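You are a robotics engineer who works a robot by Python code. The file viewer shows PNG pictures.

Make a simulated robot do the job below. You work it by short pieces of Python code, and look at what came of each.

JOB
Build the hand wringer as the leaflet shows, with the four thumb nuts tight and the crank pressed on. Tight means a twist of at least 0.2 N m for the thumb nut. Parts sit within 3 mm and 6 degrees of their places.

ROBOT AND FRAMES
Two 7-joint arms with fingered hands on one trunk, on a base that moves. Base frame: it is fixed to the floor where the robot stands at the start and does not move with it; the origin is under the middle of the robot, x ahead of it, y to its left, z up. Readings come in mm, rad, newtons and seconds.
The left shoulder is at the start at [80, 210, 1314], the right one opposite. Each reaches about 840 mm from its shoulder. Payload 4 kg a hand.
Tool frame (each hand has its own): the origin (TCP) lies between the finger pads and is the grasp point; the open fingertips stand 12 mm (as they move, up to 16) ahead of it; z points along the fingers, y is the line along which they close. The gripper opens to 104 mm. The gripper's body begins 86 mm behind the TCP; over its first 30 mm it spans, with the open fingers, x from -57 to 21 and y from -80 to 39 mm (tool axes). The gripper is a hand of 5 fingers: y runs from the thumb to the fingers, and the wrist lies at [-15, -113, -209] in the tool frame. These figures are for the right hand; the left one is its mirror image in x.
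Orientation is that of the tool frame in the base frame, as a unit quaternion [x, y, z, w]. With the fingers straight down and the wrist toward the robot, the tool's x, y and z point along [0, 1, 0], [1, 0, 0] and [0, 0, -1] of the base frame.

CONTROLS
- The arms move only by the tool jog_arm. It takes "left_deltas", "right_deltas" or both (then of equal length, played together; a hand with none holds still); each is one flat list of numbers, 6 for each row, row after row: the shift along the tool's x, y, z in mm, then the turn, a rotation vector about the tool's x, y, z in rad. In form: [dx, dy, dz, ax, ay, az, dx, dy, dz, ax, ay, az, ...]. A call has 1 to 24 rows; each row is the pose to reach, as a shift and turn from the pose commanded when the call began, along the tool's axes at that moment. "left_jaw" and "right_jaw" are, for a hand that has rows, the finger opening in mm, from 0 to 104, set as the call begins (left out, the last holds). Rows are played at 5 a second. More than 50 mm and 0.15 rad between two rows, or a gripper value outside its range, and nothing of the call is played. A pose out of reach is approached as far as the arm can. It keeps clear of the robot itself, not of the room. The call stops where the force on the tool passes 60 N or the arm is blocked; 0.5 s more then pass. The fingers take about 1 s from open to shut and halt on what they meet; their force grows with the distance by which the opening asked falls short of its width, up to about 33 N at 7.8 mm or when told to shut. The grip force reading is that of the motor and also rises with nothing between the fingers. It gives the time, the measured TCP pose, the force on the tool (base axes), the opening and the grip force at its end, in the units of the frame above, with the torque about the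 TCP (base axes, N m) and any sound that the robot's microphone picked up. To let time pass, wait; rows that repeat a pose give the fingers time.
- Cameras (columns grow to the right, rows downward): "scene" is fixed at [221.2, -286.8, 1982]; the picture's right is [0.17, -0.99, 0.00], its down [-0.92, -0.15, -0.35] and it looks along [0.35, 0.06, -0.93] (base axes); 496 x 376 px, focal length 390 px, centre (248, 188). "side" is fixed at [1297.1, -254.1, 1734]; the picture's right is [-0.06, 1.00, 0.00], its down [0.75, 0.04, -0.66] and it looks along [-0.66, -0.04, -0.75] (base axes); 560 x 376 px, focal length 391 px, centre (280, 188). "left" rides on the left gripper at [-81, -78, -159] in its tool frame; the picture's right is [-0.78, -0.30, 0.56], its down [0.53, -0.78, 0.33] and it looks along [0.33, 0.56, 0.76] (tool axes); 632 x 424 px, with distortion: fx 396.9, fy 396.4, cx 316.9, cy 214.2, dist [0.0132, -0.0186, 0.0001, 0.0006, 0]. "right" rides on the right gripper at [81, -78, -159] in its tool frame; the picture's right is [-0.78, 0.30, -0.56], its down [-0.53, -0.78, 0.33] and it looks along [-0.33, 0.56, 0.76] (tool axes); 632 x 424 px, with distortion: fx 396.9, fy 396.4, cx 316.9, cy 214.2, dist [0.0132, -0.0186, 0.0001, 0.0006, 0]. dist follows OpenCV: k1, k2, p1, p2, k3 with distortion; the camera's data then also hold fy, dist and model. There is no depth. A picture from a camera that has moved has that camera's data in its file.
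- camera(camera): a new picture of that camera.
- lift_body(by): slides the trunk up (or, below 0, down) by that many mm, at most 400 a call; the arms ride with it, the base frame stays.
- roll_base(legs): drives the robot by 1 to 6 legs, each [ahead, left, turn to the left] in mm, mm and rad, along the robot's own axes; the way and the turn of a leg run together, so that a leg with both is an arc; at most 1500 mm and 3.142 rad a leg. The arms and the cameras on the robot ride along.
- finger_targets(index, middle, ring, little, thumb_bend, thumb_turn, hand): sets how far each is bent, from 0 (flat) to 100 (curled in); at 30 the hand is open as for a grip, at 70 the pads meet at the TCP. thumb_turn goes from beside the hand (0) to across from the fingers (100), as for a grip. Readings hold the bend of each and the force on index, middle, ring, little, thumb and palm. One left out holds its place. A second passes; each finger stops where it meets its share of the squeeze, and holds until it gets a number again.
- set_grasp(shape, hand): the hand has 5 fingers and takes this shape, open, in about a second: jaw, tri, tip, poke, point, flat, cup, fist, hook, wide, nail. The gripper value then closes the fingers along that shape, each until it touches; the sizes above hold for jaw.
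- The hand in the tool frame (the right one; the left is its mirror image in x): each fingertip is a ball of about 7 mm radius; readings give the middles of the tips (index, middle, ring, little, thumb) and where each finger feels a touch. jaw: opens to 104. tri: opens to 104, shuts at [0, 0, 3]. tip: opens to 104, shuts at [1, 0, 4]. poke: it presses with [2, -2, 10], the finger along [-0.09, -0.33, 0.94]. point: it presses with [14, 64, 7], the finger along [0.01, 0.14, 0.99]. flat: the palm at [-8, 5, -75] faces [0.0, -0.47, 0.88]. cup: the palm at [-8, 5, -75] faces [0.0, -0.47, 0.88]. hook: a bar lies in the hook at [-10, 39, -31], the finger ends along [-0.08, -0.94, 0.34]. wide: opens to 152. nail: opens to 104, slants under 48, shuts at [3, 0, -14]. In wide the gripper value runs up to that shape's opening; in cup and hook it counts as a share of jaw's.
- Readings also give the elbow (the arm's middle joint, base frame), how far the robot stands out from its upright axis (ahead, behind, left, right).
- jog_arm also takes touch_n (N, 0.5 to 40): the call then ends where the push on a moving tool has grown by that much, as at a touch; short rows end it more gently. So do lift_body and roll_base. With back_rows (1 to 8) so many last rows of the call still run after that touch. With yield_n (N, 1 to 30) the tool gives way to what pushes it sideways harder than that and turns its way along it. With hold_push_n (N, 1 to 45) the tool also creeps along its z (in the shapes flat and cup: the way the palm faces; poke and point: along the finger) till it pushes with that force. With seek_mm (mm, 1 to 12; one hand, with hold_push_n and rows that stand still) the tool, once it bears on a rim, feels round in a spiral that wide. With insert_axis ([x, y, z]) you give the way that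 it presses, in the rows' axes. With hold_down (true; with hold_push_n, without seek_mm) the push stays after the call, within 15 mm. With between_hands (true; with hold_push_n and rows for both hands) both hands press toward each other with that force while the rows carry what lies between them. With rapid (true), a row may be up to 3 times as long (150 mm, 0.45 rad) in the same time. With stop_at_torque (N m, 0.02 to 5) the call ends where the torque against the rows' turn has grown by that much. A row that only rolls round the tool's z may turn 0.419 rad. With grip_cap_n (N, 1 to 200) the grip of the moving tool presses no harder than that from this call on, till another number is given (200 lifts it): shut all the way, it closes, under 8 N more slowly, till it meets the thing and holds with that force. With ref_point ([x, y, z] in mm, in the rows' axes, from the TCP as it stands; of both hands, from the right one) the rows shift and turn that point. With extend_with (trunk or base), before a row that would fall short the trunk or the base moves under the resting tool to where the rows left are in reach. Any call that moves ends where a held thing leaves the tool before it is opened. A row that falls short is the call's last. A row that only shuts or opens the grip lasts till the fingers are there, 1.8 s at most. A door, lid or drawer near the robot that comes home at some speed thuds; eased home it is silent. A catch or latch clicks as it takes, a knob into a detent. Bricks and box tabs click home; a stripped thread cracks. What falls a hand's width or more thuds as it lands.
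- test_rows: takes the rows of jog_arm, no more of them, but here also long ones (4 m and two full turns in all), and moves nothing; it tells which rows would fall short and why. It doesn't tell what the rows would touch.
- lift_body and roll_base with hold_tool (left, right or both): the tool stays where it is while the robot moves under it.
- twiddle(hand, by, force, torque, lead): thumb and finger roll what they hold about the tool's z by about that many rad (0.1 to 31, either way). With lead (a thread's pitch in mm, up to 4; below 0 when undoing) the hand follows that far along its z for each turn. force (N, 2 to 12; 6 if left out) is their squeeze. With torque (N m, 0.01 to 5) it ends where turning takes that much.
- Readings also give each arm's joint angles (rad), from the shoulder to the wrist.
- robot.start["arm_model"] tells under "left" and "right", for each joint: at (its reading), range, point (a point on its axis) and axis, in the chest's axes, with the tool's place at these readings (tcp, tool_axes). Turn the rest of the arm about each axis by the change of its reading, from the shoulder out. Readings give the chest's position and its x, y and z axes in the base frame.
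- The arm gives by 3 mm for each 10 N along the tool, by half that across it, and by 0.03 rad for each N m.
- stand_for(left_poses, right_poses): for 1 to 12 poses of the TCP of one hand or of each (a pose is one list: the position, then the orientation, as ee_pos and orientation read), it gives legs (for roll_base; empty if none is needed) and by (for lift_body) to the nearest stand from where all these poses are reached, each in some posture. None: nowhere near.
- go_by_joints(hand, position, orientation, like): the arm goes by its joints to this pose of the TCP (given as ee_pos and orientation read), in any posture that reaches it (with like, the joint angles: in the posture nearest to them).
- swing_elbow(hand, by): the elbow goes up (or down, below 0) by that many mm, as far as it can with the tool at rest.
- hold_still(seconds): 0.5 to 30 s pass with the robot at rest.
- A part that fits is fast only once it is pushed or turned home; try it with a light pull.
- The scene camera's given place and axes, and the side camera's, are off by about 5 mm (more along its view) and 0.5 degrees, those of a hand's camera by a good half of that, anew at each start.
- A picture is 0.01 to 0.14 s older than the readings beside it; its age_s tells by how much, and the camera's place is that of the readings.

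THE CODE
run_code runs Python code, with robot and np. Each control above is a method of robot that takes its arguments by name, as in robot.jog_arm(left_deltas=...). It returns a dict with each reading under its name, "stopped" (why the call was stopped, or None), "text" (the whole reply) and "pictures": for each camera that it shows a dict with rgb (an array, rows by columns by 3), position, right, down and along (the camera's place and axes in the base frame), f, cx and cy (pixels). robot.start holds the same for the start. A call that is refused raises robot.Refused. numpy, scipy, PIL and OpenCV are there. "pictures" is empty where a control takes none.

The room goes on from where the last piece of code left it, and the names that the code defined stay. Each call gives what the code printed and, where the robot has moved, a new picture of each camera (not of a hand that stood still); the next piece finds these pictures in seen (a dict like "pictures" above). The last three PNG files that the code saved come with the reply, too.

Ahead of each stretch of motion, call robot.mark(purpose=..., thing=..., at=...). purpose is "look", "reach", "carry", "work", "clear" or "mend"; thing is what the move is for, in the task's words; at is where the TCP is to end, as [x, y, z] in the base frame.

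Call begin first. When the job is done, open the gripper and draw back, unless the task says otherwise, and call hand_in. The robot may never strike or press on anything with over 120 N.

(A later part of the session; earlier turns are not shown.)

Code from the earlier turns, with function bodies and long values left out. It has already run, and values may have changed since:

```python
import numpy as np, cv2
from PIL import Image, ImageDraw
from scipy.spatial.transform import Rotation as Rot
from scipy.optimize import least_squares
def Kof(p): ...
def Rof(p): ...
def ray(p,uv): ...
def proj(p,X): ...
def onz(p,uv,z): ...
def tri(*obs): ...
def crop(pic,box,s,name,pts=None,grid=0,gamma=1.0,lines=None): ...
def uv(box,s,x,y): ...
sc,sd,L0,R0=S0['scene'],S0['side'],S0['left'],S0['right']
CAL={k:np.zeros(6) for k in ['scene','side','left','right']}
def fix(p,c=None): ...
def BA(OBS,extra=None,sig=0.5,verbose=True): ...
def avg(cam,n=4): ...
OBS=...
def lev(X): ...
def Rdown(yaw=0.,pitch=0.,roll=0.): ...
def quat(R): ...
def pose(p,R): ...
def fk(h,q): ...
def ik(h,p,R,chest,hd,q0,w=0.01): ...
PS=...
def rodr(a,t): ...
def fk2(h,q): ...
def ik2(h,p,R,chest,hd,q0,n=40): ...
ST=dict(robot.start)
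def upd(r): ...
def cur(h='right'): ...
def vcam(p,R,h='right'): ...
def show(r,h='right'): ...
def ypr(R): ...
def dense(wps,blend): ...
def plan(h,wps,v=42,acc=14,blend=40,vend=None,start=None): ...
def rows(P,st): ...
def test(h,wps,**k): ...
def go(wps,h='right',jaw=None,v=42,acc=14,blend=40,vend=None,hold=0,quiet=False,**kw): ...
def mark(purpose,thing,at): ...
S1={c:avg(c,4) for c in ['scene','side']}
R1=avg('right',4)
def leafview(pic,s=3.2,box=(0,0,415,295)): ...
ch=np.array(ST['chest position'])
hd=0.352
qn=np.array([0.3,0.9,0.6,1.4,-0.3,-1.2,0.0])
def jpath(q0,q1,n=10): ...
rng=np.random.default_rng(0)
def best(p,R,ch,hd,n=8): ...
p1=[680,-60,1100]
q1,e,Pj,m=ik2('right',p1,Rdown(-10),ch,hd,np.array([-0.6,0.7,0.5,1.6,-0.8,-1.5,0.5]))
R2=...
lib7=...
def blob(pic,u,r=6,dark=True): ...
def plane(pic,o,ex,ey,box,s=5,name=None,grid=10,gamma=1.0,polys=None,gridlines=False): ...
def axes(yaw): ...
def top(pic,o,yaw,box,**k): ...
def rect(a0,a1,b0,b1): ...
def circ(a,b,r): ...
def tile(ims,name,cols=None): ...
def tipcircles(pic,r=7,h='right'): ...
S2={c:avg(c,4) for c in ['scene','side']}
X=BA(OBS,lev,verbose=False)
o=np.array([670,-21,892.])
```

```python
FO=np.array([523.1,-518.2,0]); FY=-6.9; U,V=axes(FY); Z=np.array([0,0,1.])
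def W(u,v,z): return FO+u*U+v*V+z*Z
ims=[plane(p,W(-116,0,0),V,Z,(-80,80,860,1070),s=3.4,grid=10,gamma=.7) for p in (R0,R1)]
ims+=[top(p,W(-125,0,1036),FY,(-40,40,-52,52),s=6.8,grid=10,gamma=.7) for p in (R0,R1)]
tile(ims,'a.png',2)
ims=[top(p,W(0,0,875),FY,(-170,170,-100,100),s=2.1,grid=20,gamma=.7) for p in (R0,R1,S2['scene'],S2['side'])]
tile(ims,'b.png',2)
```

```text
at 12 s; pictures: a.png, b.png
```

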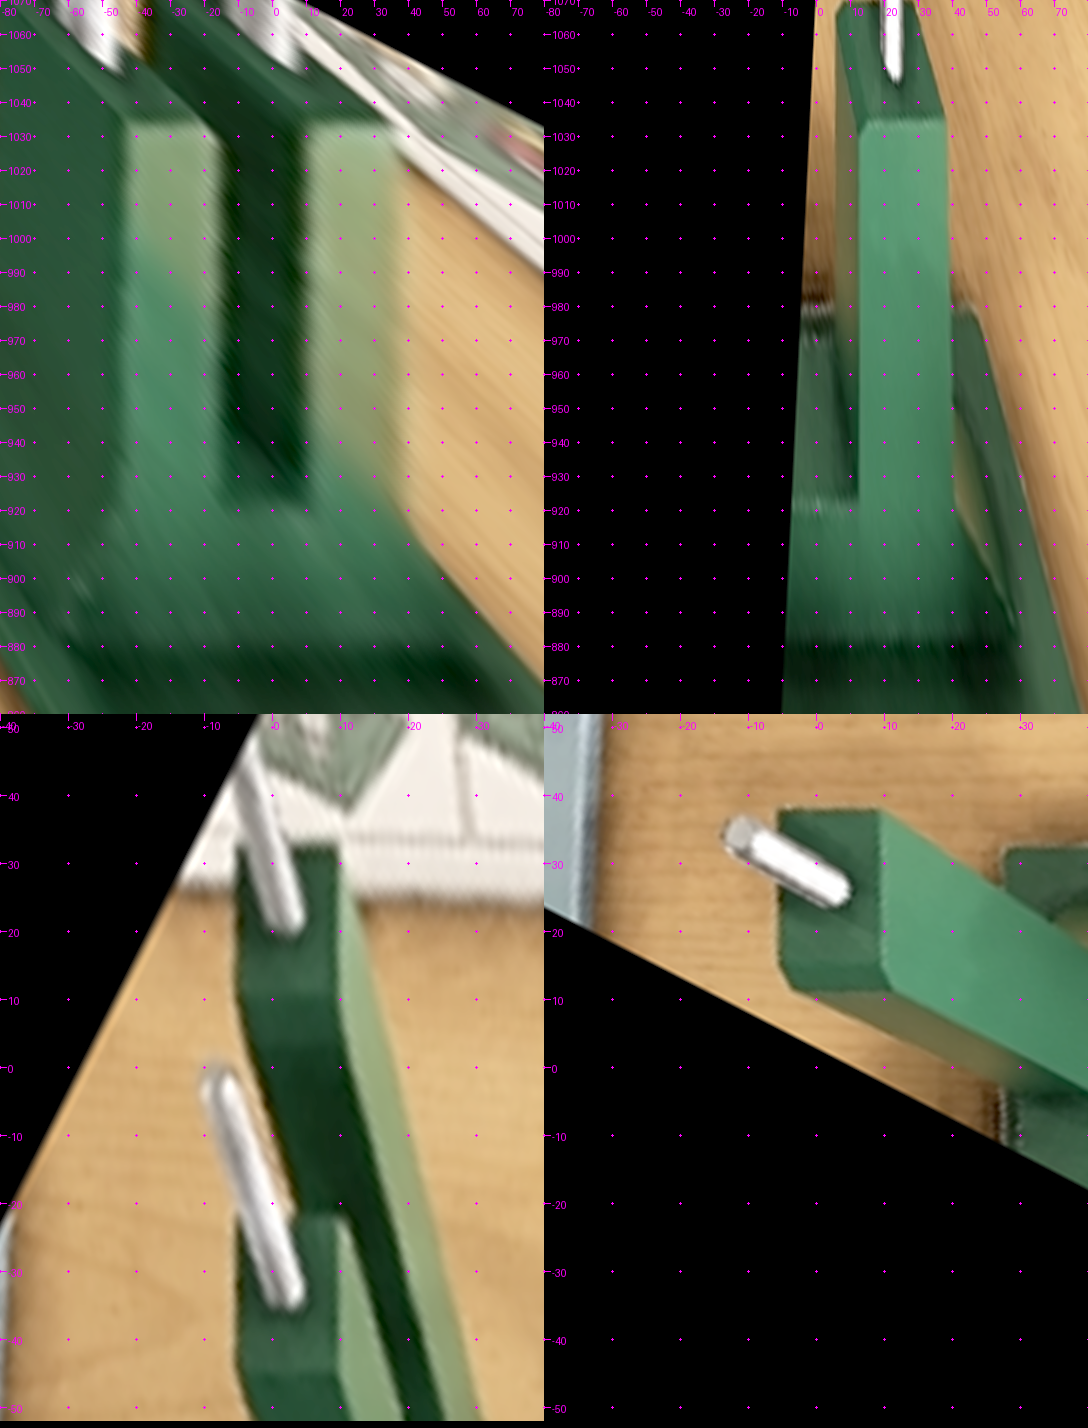

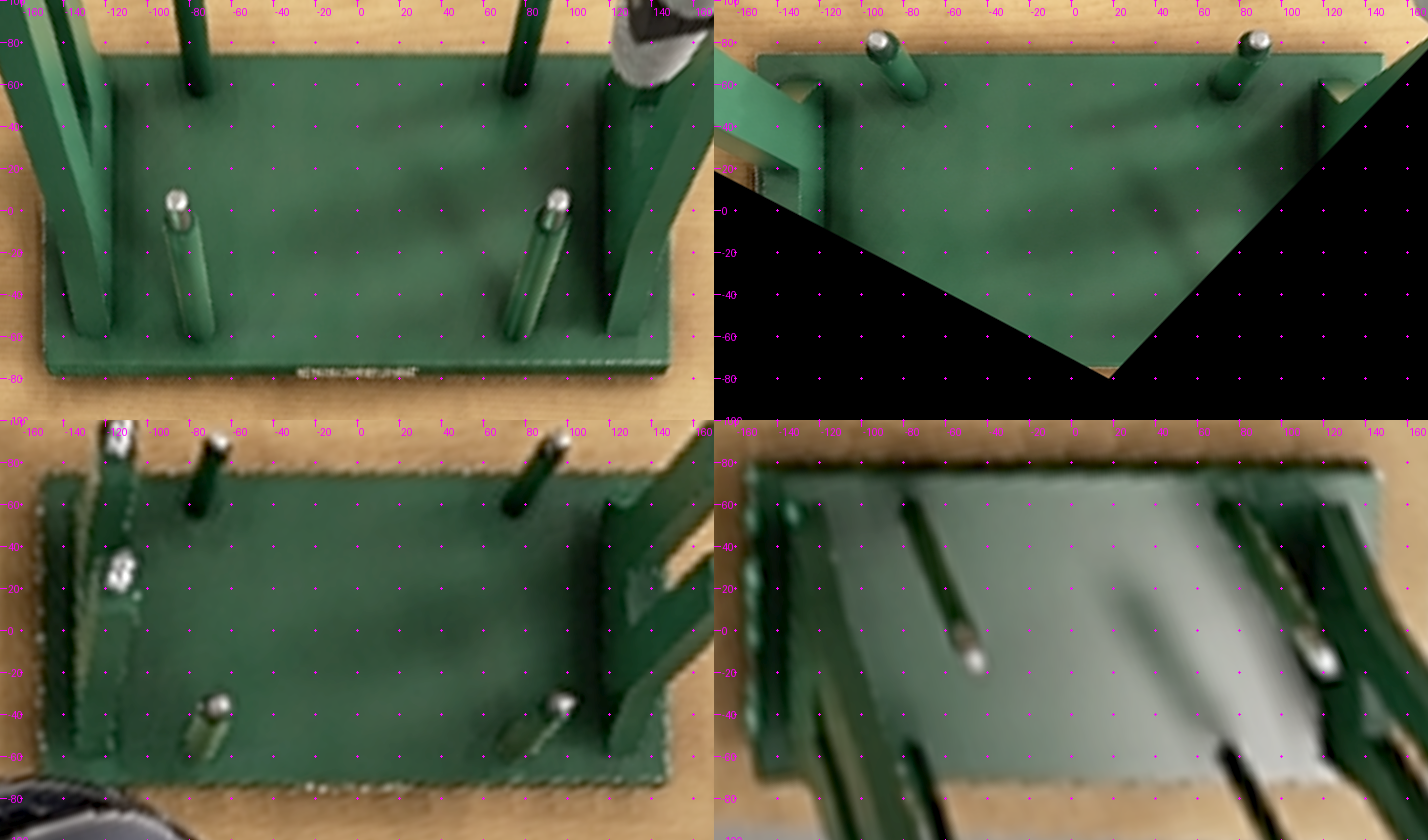

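```python
u10,v10=axes(-10.2)
TC=np.array([670,-21,0])+(-2)*u10+0.5*v10
G=TC+46.0*v10+Z*886
mark('reach','drip tray',G)
r=upd(robot.set_grasp(shape='tri',hand='right')); print(r['right_fingertips'],r['right_bend'])
r=go([(G+Z*35,Rdown(-10.2))],jaw=20,v=35); print(r['right_fingertips'],r['right_bend'],r['right_elbow'])
R3=avg('right',3); S3=avg('side',3)
tile([top(R3,TC+Z*892.5,-10.2,(-130,130,-70,90),s=4,grid=10,gamma=.8,polys=[rect(-114,114,-48,48)])],'a.png')
crop(S3,(330,120,440,280),6,'b.png',gamma=.7)
```

```text
[[8.8, 58.5, 3.5], [-9.4, 58.9, 3.6], [-25.7, -6.9, -52.5], [-36.3, -8.8, -56.2], [0.0, -58.8, 2.0]] [31.0, 30.0, 93.0, 92.0, 30.0, 97.0]
t 15.3 stop None | p [715.4 -27.9 920.1] ypr [-10.6   0.2   0.1] F [0.2, 0.8, -0.7] T [0.03, -0.01, 0.0] w 19.6 gf 0.1 ff [0.0, 0.0, 0.1, 0.1, 0.0, 0.1]
   > right joints allow a turn about the tool's z of: [1.222, -2.618]
   err [-0.72 -0.63 -0.9 ] rows 7
[[8.2, 14.5, 3.5], [-9.0, 14.2, 3.1], [-25.5, -7.0, -56.5], [-35.9, -8.3, -62.2], [0.0, -15.0, 2.2]] [65.0, 64.0, 95.0, 97.0, 62.0, 100.0] [313.5, -104.8, 1106.2]
at 15 s; pictures: scene, right, side, a.png, b.png
```

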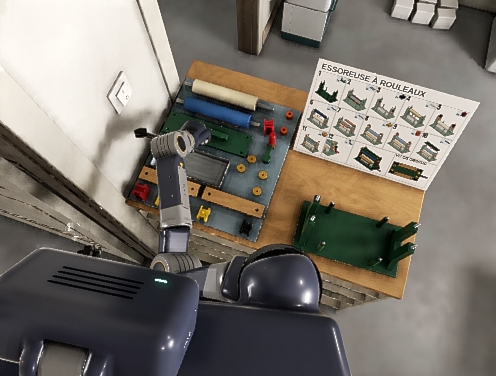

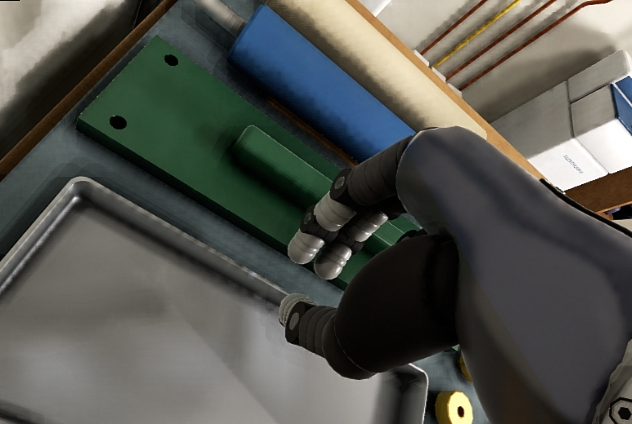

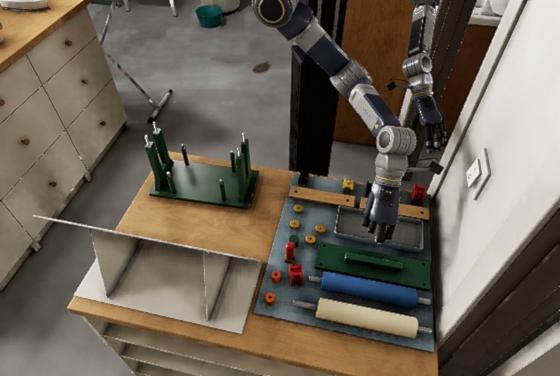

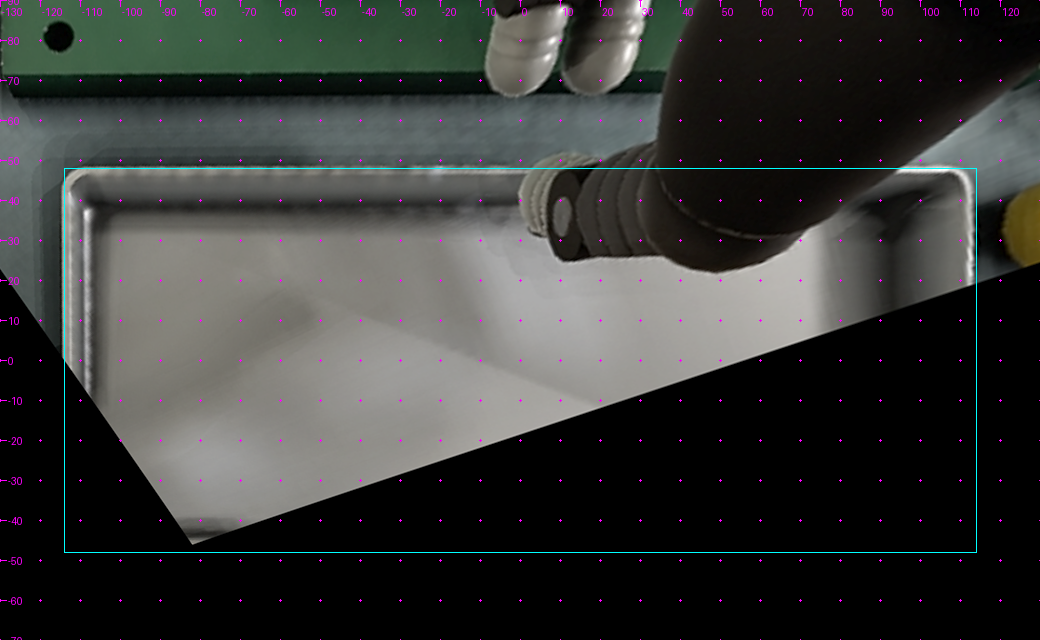

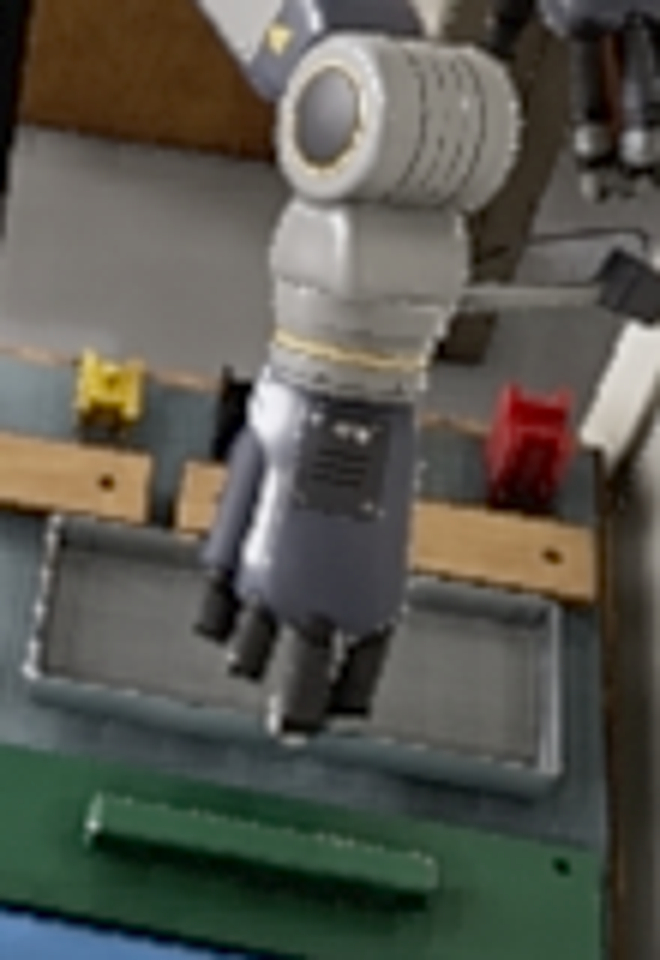

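```python
G=TC+46.3*v10+Z*886.0
r=go([(G,Rdown(-10.2))],v=14,acc=8,touch_n=5)
def grip(jaw=0,h='right',n=1,**kw):
    r=upd(robot.jog_arm(**{h+'_deltas':[0.]*6*n,h+'_jaw':jaw},**kw)); show(r,h); print('   tips',r[h+'_fingertips'][:2],r[h+'_fingertips'][4],r[h+'_bend']); return r
if not r['stopped']: r=grip(0)
R4=avg('right',3)
tile([top(R4,TC+Z*892.5,-10.2,(-130,130,-70,90),s=4,grid=10,gamma=.8,polys=[rect(-114,114,-48,48)])],'a.png')
```

```text
t 17.3 stop None | p [716.9 -26.6 885.5] ypr [-10.1  -0.1   0.2] F [-0.1, -0.3, -0.8] T [0.01, 0.01, 0.0] w 19.4 gf 0.0 ff [0.1, 0.1, 0.0, 0.0, 0.0, 0.1]
   > right joints allow a turn about the tool's z of: [1.222, -2.443]
   err [ 0.49  0.72 -0.5 ] rows 4
t 18.6 stop None | p [717.2 -26.3 885.6] ypr [-10.1   0.    0.2] F [-0.1, -0.1, 0.1] T [0.02, -0.02, 0.0] w 0.0 gf 32.5 ff [4.9, 5.7, 0.0, 0.0, 10.9, 0.1]
   > right joints allow a turn about the tool's z of: [1.222, -2.443]
   tips [[8.5, 7.0, 3.4], [-8.1, 7.1, 3.5]] [-0.4, -6.4, 2.4] [70.0, 70.0, 95.0, 97.0, 70.0, 100.0]
at 19 s; pictures: scene, right, side, a.png
```

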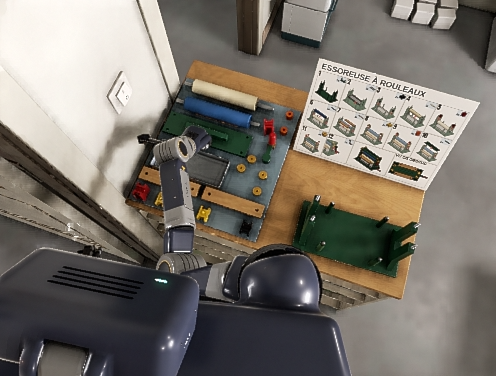

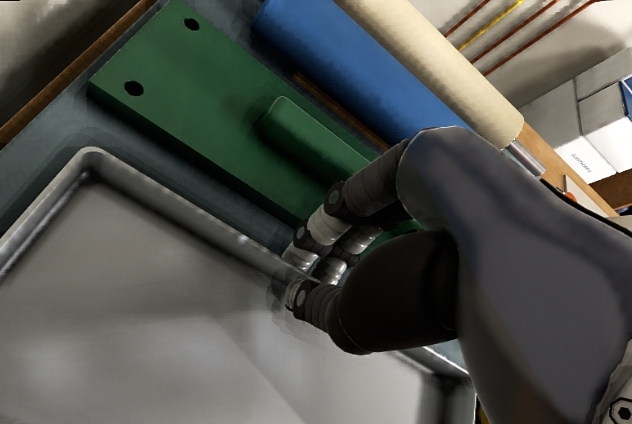

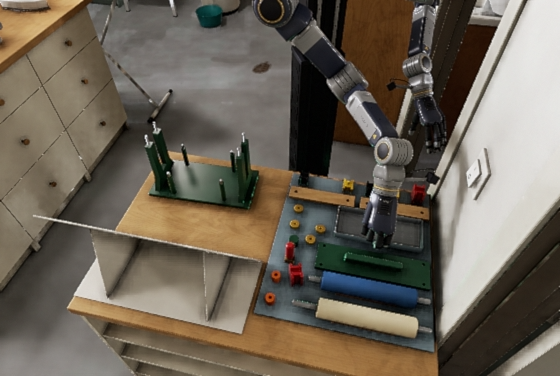

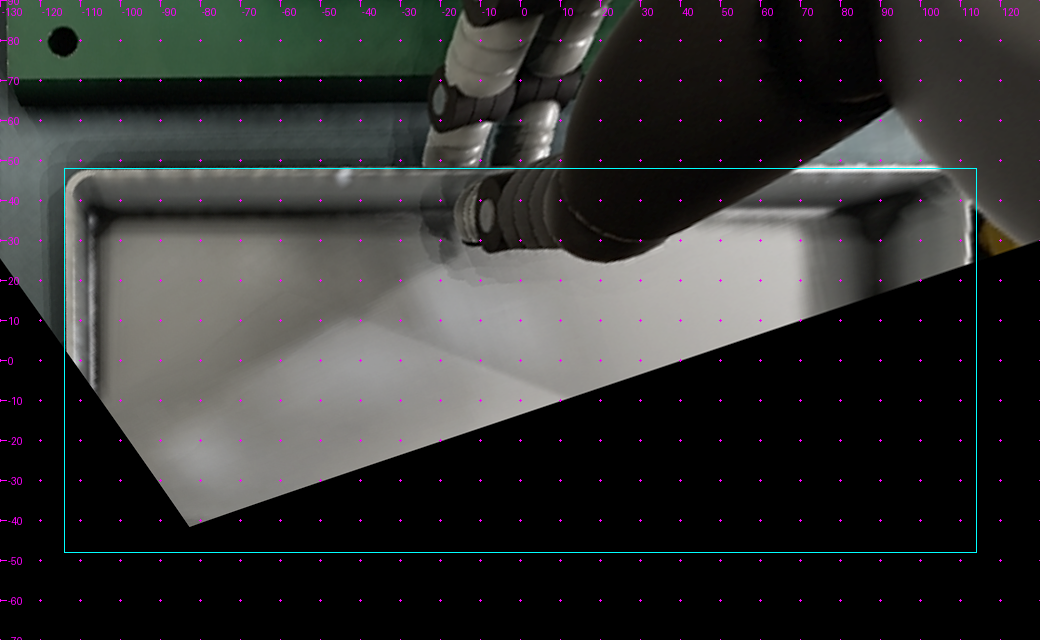

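```python
mark('carry','drip tray',W(0,46,889))
pG,RG=cur()
r=go([(pG+Z*40,RG)],v=14,acc=6)
R5=avg('right',3); S5=avg('side',3)
tile([top(R5,TC+Z*932.5,-10.2,(-130,130,-70,90),s=4,grid=10,gamma=.8,polys=[rect(-114,114,-48,48)])],'a.png')
crop(S5,(320,160,450,280),7,'b.png',gamma=.7)
```

```text
t 20.1 stop None | p [715.8 -27.9 927.9] ypr [-10.1  -0.1   0.2] F [-0.4, 0.3, -1.8] T [-0.01, -0.13, 0.0] w 0.0 gf 33.4 ff [15.0, 15.5, 0.0, 0.0, 30.8, 0.0]
   > right joints allow a turn about the tool's z of: [1.222, -2.618]
   err [-1.4 -1.6  2.3] rows 5
at 20 s; pictures: scene, right, side, a.png, b.png
```

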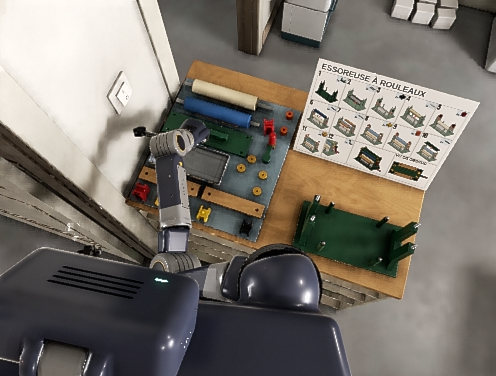

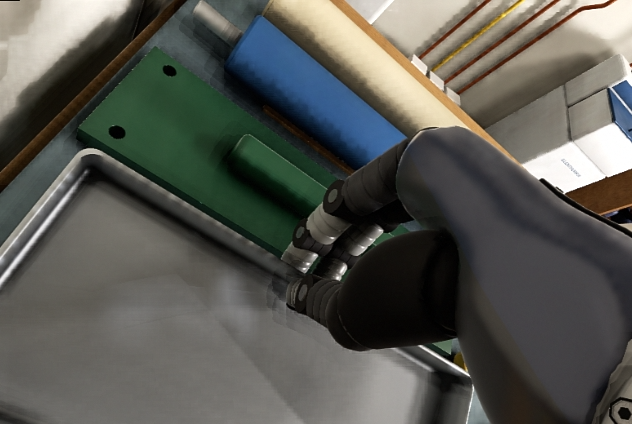

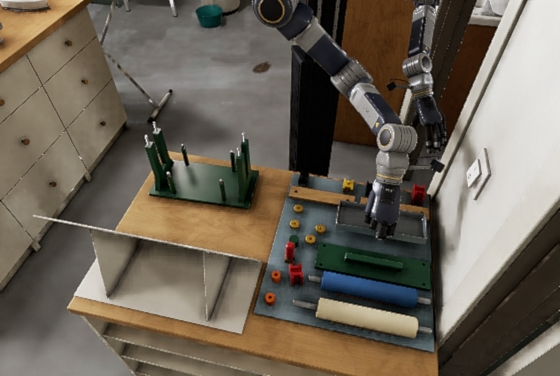

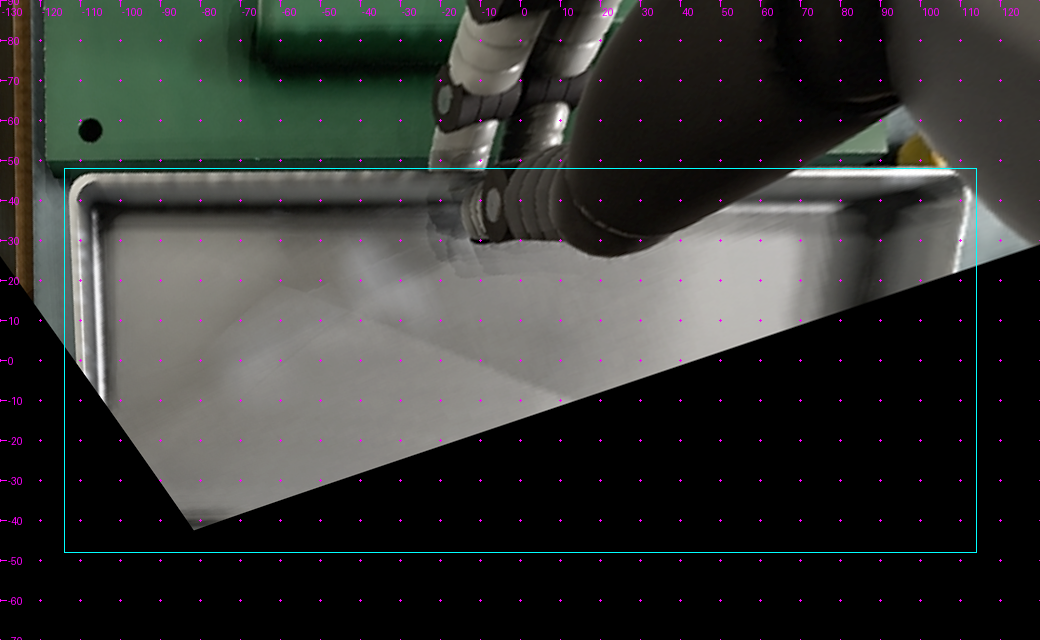

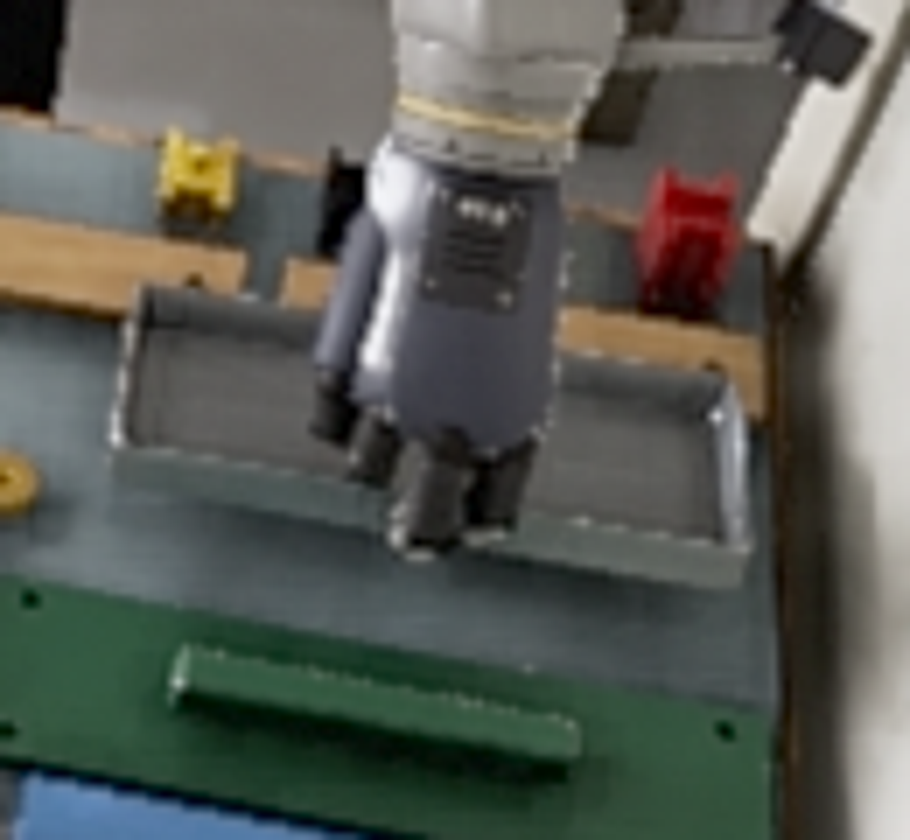

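```python
r=upd(robot.lift_body(by=110)); show(r)
w=[([660,-130,1115],Rdown(-9,3)),(W(0,46.5,1105),Rdown(FY,5))]
t=test('right',w,blend=70)
if 'every row' in t:
    r=go(w,blend=70,v=36,acc=10); print(r['right_joint angles'],r['right_elbow'],r['chest position'])
    R6=avg('right',3); S6={c:avg(c,3) for c in('scene','side')}
    crop(fix(R6),(0,0,632,424),2,'a.png',pts=np.array(list(X.values())))
    crop(S6['side'],(130,60,280,225),6,'b.png',gamma=.7)
```

```text
t 22.0 stop None | p [ 717.9  -27.7 1035.9] ypr [-10.1  -0.1   0.1] F [-0.1, -0.1, -1.3] T [-0.02, -0.08, 0.0] w 0.0 gf 33.0 ff [14.6, 15.4, 0.0, 0.0, 30.4, 0.2]
15 rows: every row is in reach
right fingertips at the last pose, as now bent (base frame): [[575.0, -516.0, 1102.0], [573.0, -532.0, 1101.0], [567.0, -548.0, 1171.0], [565.0, -560.0, 1176.0], [562.0, -522.0, 1103.0]]
t 26.8 stop None | p [ 568.8 -523.8 1104.3] ypr [-7.1  5.3 -0.2] F [-0.2, -0.4, -1.9] T [0.0, -0.07, 0.01] w 0.0 gf 32.9 ff [14.1, 16.6, 0.1, 0.0, 31.0, 0.1]
   > right joints allow a turn about the tool's z of: [4.189, -0.175]
   err [-0.46 -0.01 -0.7 ] rows 18
[0.164, 0.541, 1.292, 2.007, -0.054, -1.852, -1.044] [436.0, -276.3, 1163.4] [147.9, -152.9, 1421.9]
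at 27 s; pictures: scene, right, left, side, a.png, b.png
```

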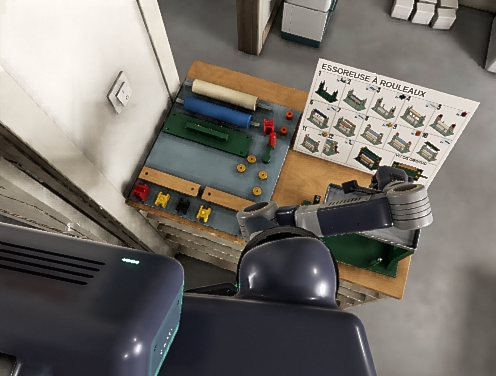

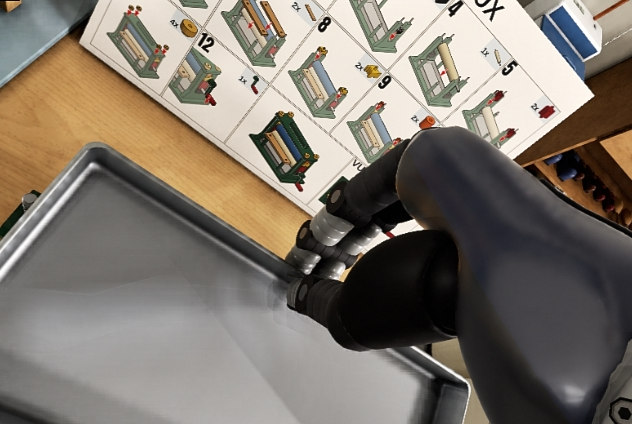

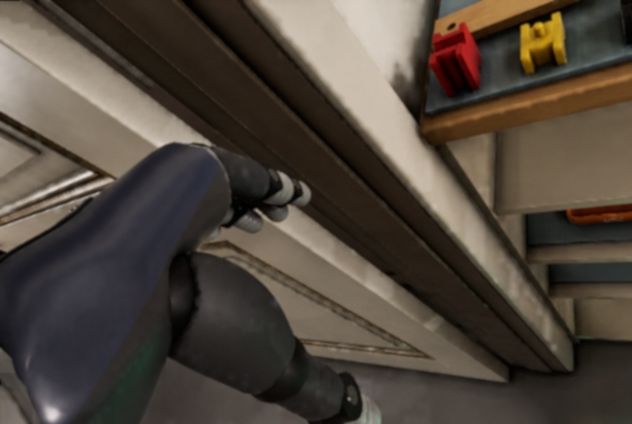

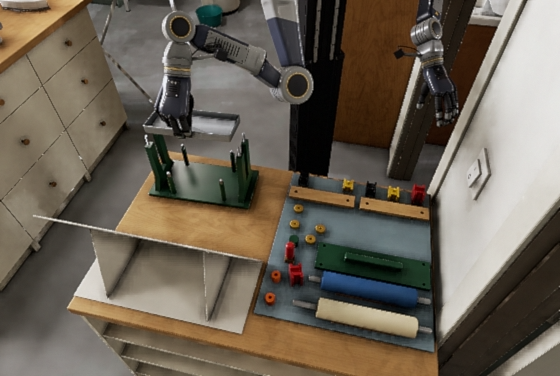

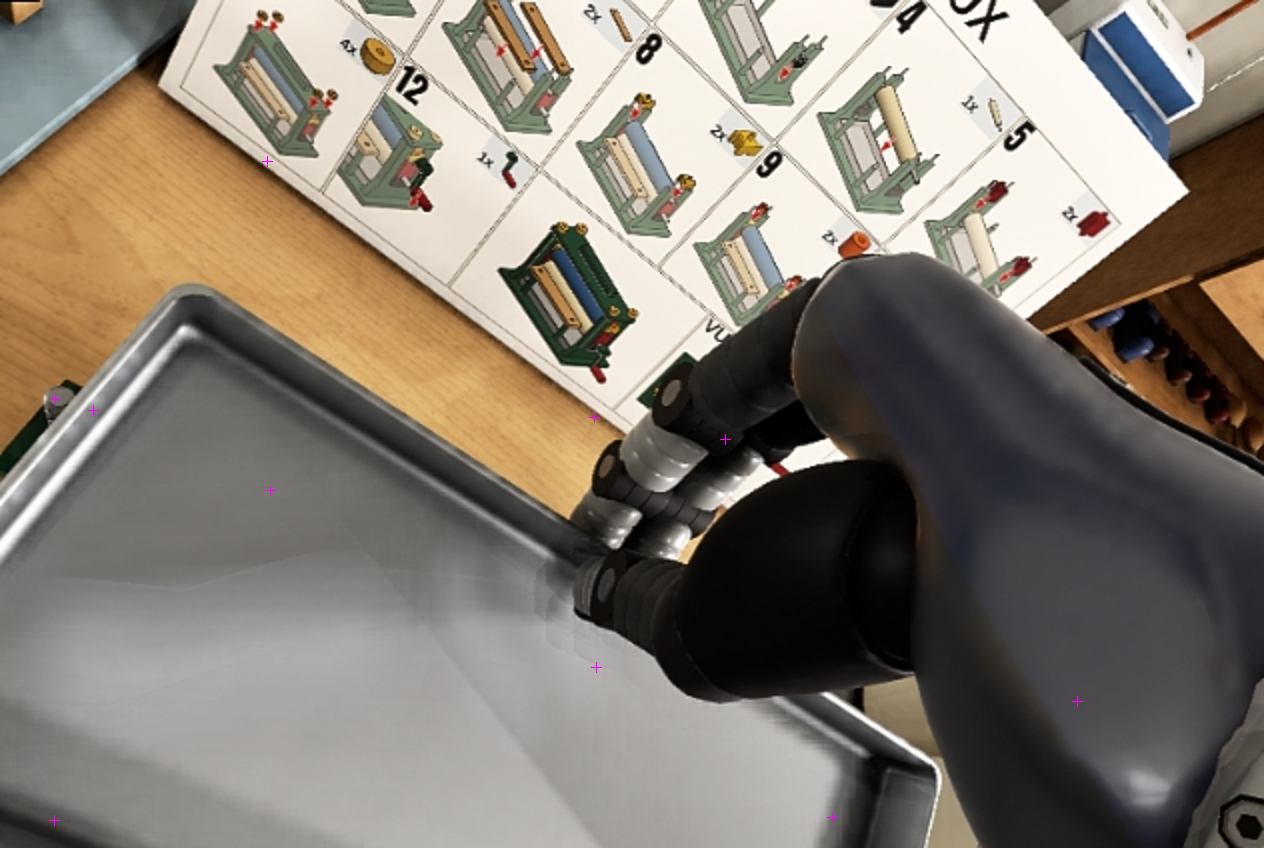

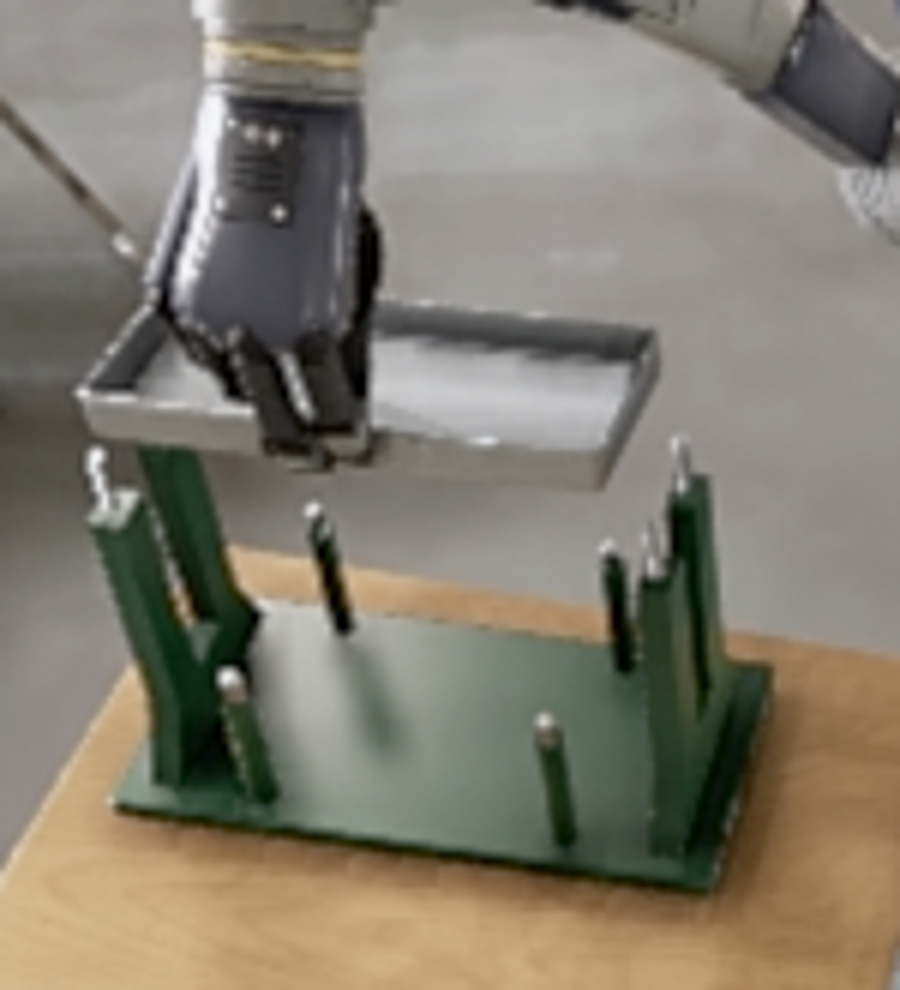

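```python
polys=[rect(-114,114,-48,48)]
tile([top(R6,W(0,0,1111),FY,(-130,130,-65,65),s=5,grid=10,gamma=.8,polys=polys),top(S6['side'],W(0,0,1111),FY,(-130,130,-65,65),s=5,grid=10,gamma=.8,polys=polys)],'a.png',1)
tile([top(R6,W(-125,0,1060),FY,(-30,30,0,60),s=8,grid=10,gamma=.8,polys=[circ(0,28,3)]),top(S6['scene'],W(0,0,1111),FY,(-130,130,-65,65),s=3.5,grid=10,gamma=.8,polys=polys)],'b.png')
Image.fromarray(leafview(R6,4.6,(130,30,420,260))).save('c.png')
```

```text
at 27 s; pictures: a.png, b.png, c.png
```

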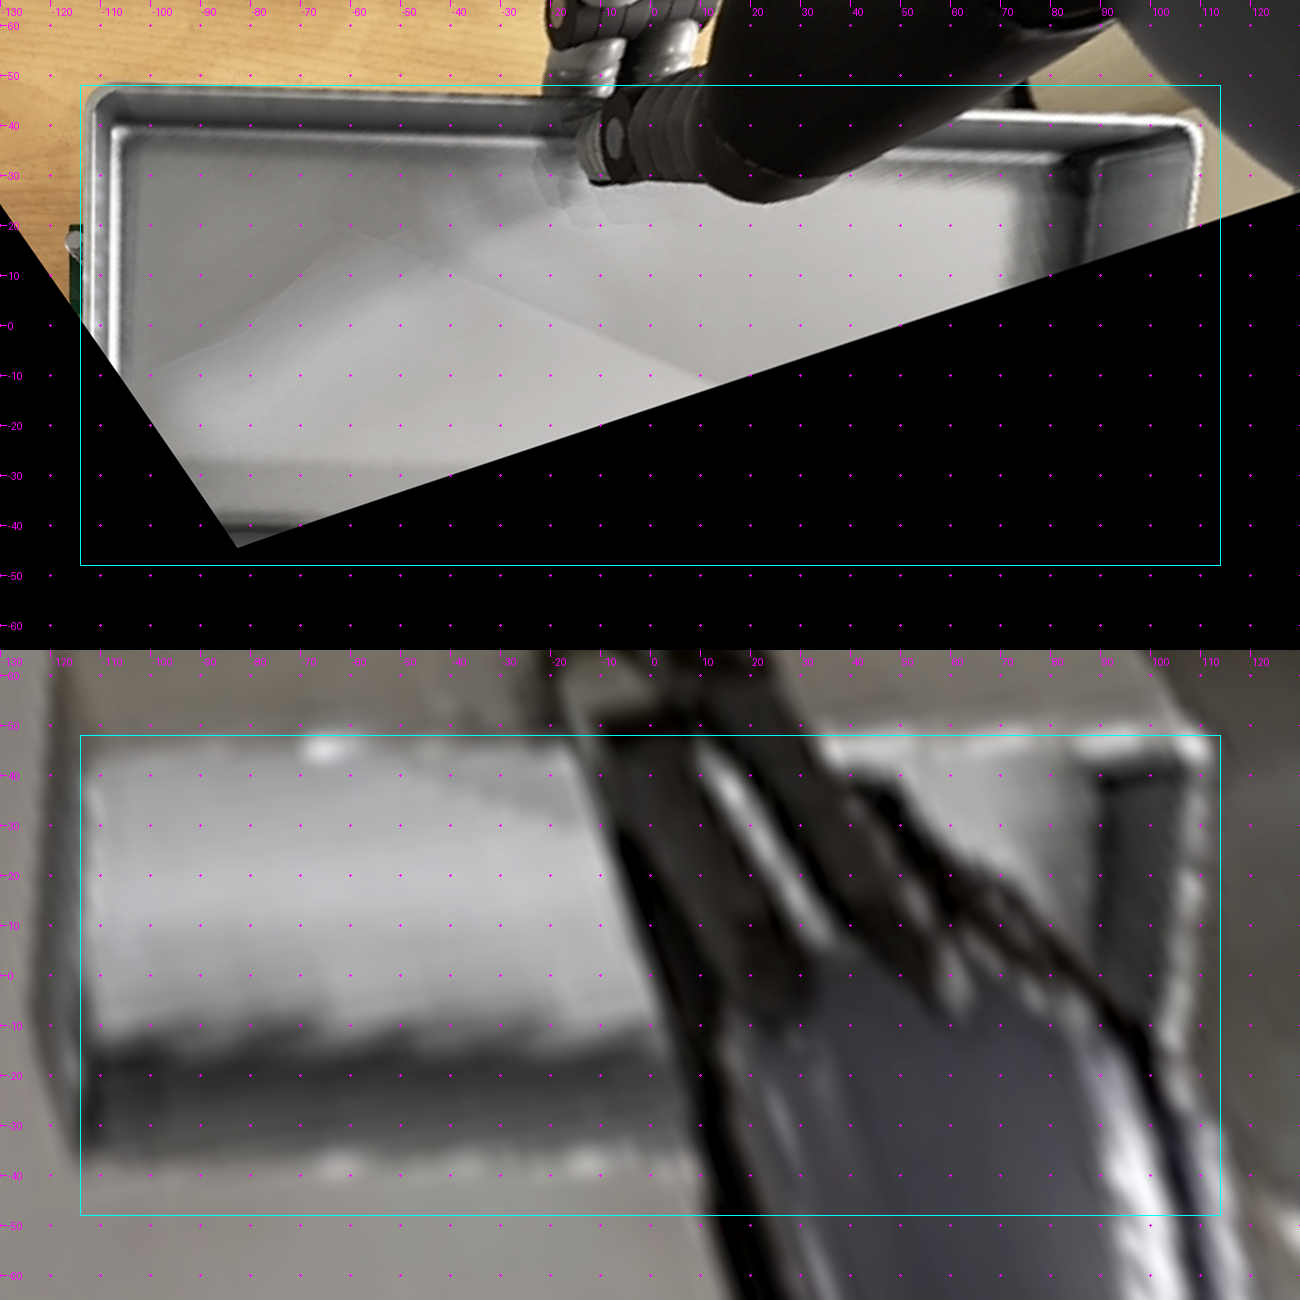

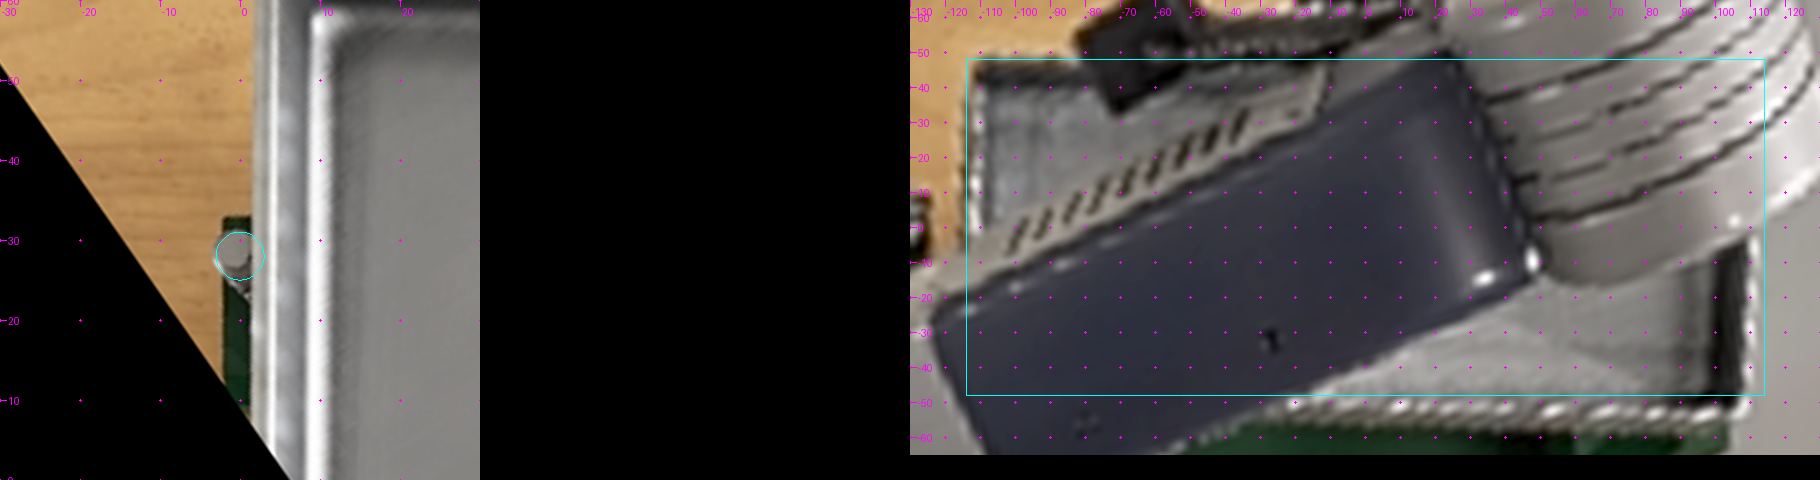

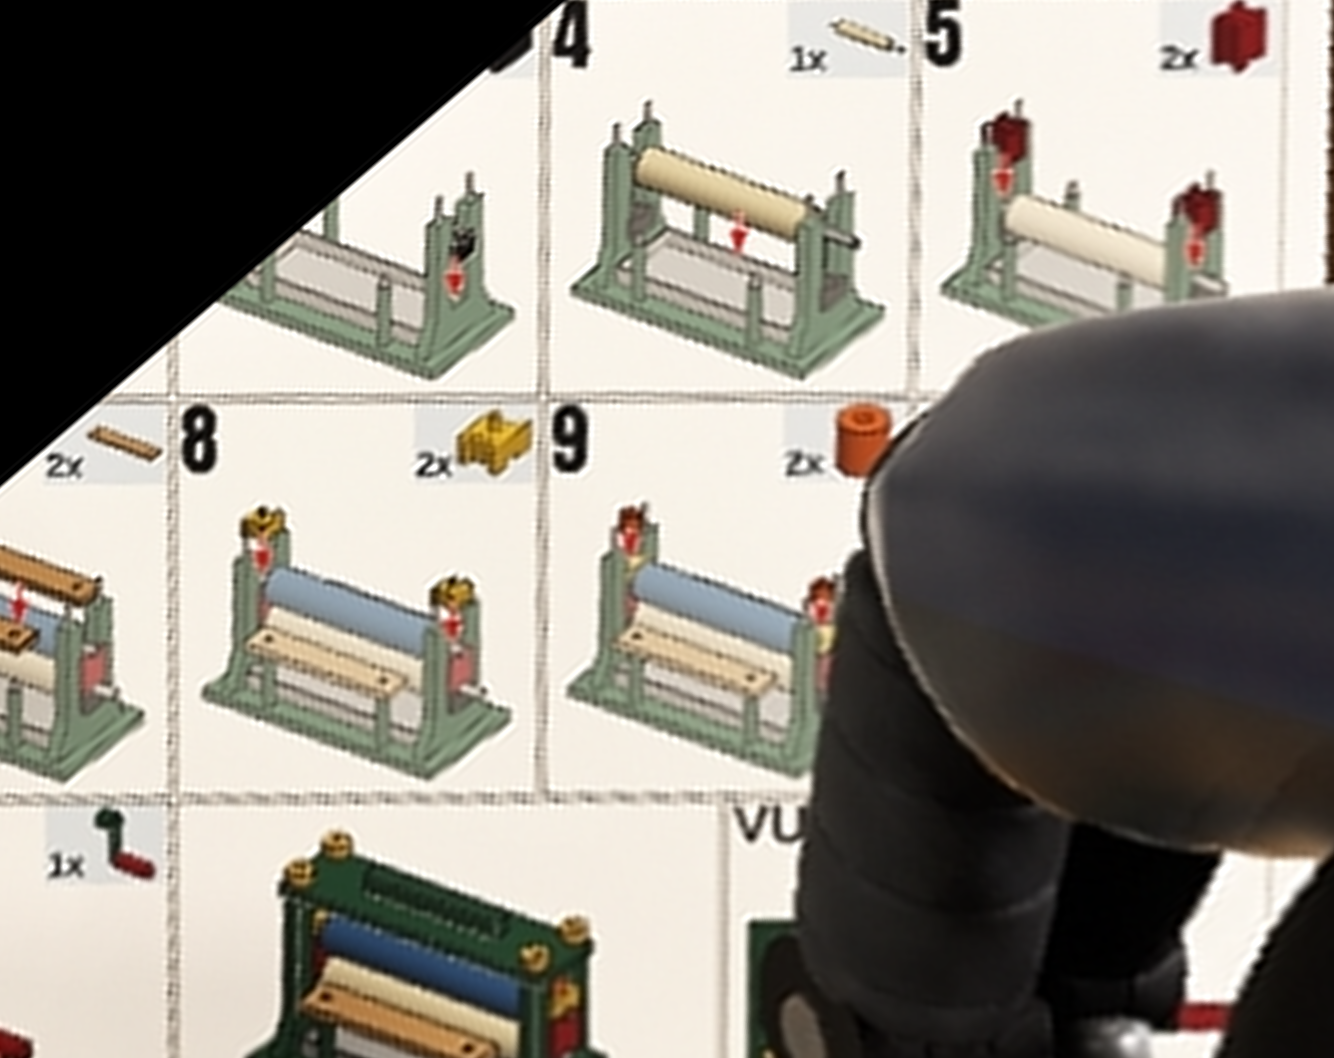

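```python
FR=np.c_[U,V,Z]
def fitrect(E,x0,hl,hw):
    "E: (pic, z of the flattened view, u, v, side, inset, weight)"
    def f(x):
        Rr=FR@Rot.from_rotvec(np.radians(x[3:])).as_matrix(); c=W(*x[:3]); r=[]
        for pic,z,u,v,sd,ins,wt in E:
            o=fix(pic)['position']; d=W(u,v,z)-o; t=((c-o)@Rr[:,2])/(d@Rr[:,2]); q=Rr.T@(o+t*d-c)
            r.append(wt*{'F':q[1]-(hw-ins),'N':q[1]+(hw-ins),'L':q[0]+(hl-ins),'R':q[0]-(hl-ins)}[sd])
        return np.array(r)
    s=least_squares(f,x0); print('fit',s.x,'res',s.fun); return s.x
sdp,scp=S6['side'],S6['scene']
E=[(R6,1111,u,v,s,0,1) for u,v,s in [(-105,48,'F'),(-30,46,'F'),(65,42.8,'F'),(105,41.6,'F'),(-112.8,42,'L'),(-113.5,5,'L'),(110.5,38,'R'),(109.5,21,'R')]]
E+=[(sdp,1111,u,v,s,1.5,.4) for u,v,s in [(-60,-38,'N'),(-13,-38,'N'),(-65,45.5,'F'),(70,46,'F'),(100,46.5,'F'),(108,40,'R'),(104,-10,'R'),(-112,35,'L')]]
E+=[(scp,1111,u,v,s,1.5,.4) for u,v,s in [(0,-51,'N'),(90,-53,'N'),(-111.5,35,'L'),(-112,5,'L'),(111,-10,'R'),(109.5,-45,'R')]]
x=fitrect(E,[0,0,1108,0,0,0],113.5,48)
def place(objp,objR,tp,tR,h='right'):
    "tool pose that puts the held thing (now at objp,objR) at tp,tR"
    p,R=cur(h); D=tR@objR.T; return tp+D@(p-objp),D@R
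oR=FR@Rot.from_rotvec(np.radians(x[3:])).as_matrix()
pt,Rt=place(W(*x[:3]),oR,W(0,0,897),FR); print(FR.T@(pt-FO),ypr(Rt))
```

```text
fit [  -0.19   -2.3  1106.24    4.08    0.74   -1.34] res [-0.04  0.11 -0.34 -0.39 -0.2  -0.54  0.04  0.9   0.16  0.29 -0.3   0.38  0.7  -0.91 -0.84 -0.14  0.12  0.3  -0.05  0.11  0.63  0.7 ]
[ -0.83  48.07 891.63] [-5.8  9.4 -0.9]
at 27 s; pictures: none, as the robot has not moved
```

```python
r=go([(pt+Z*185,Rt),(pt+Z*165,Rt)],v=18,acc=8,blend=10); print(r['right_elbow'])
R7=avg('right',3); S7={c:avg(c,3) for c in('scene','side')}
tile([top(p,W(0,0,1062),FY,(-135,135,-60,60),s=4.2,grid=10,gamma=.8,polys=[rect(-113.5,113.5,-48,48)]) for p in (R7,S7['side'],S7['scene'])],'a.png',1)
```

```text
t 27.9 stop None | p [ 570.8 -521.7 1056.9] ypr [-5.8  9.1 -0.8] F [0.6, 0.1, -3.1] T [0.0, -0.08, 0.0] w 0.0 gf 33.2 ff [14.1, 16.8, 0.1, 0.0, 30.8, 0.2]
   > right joints allow a turn about the tool's z of: [4.014, -0.524]
   err [-0.13  1.45  0.27] rows 4
[409.9, -268.3, 1150.9]
at 28 s; pictures: scene, right, side, a.png
```

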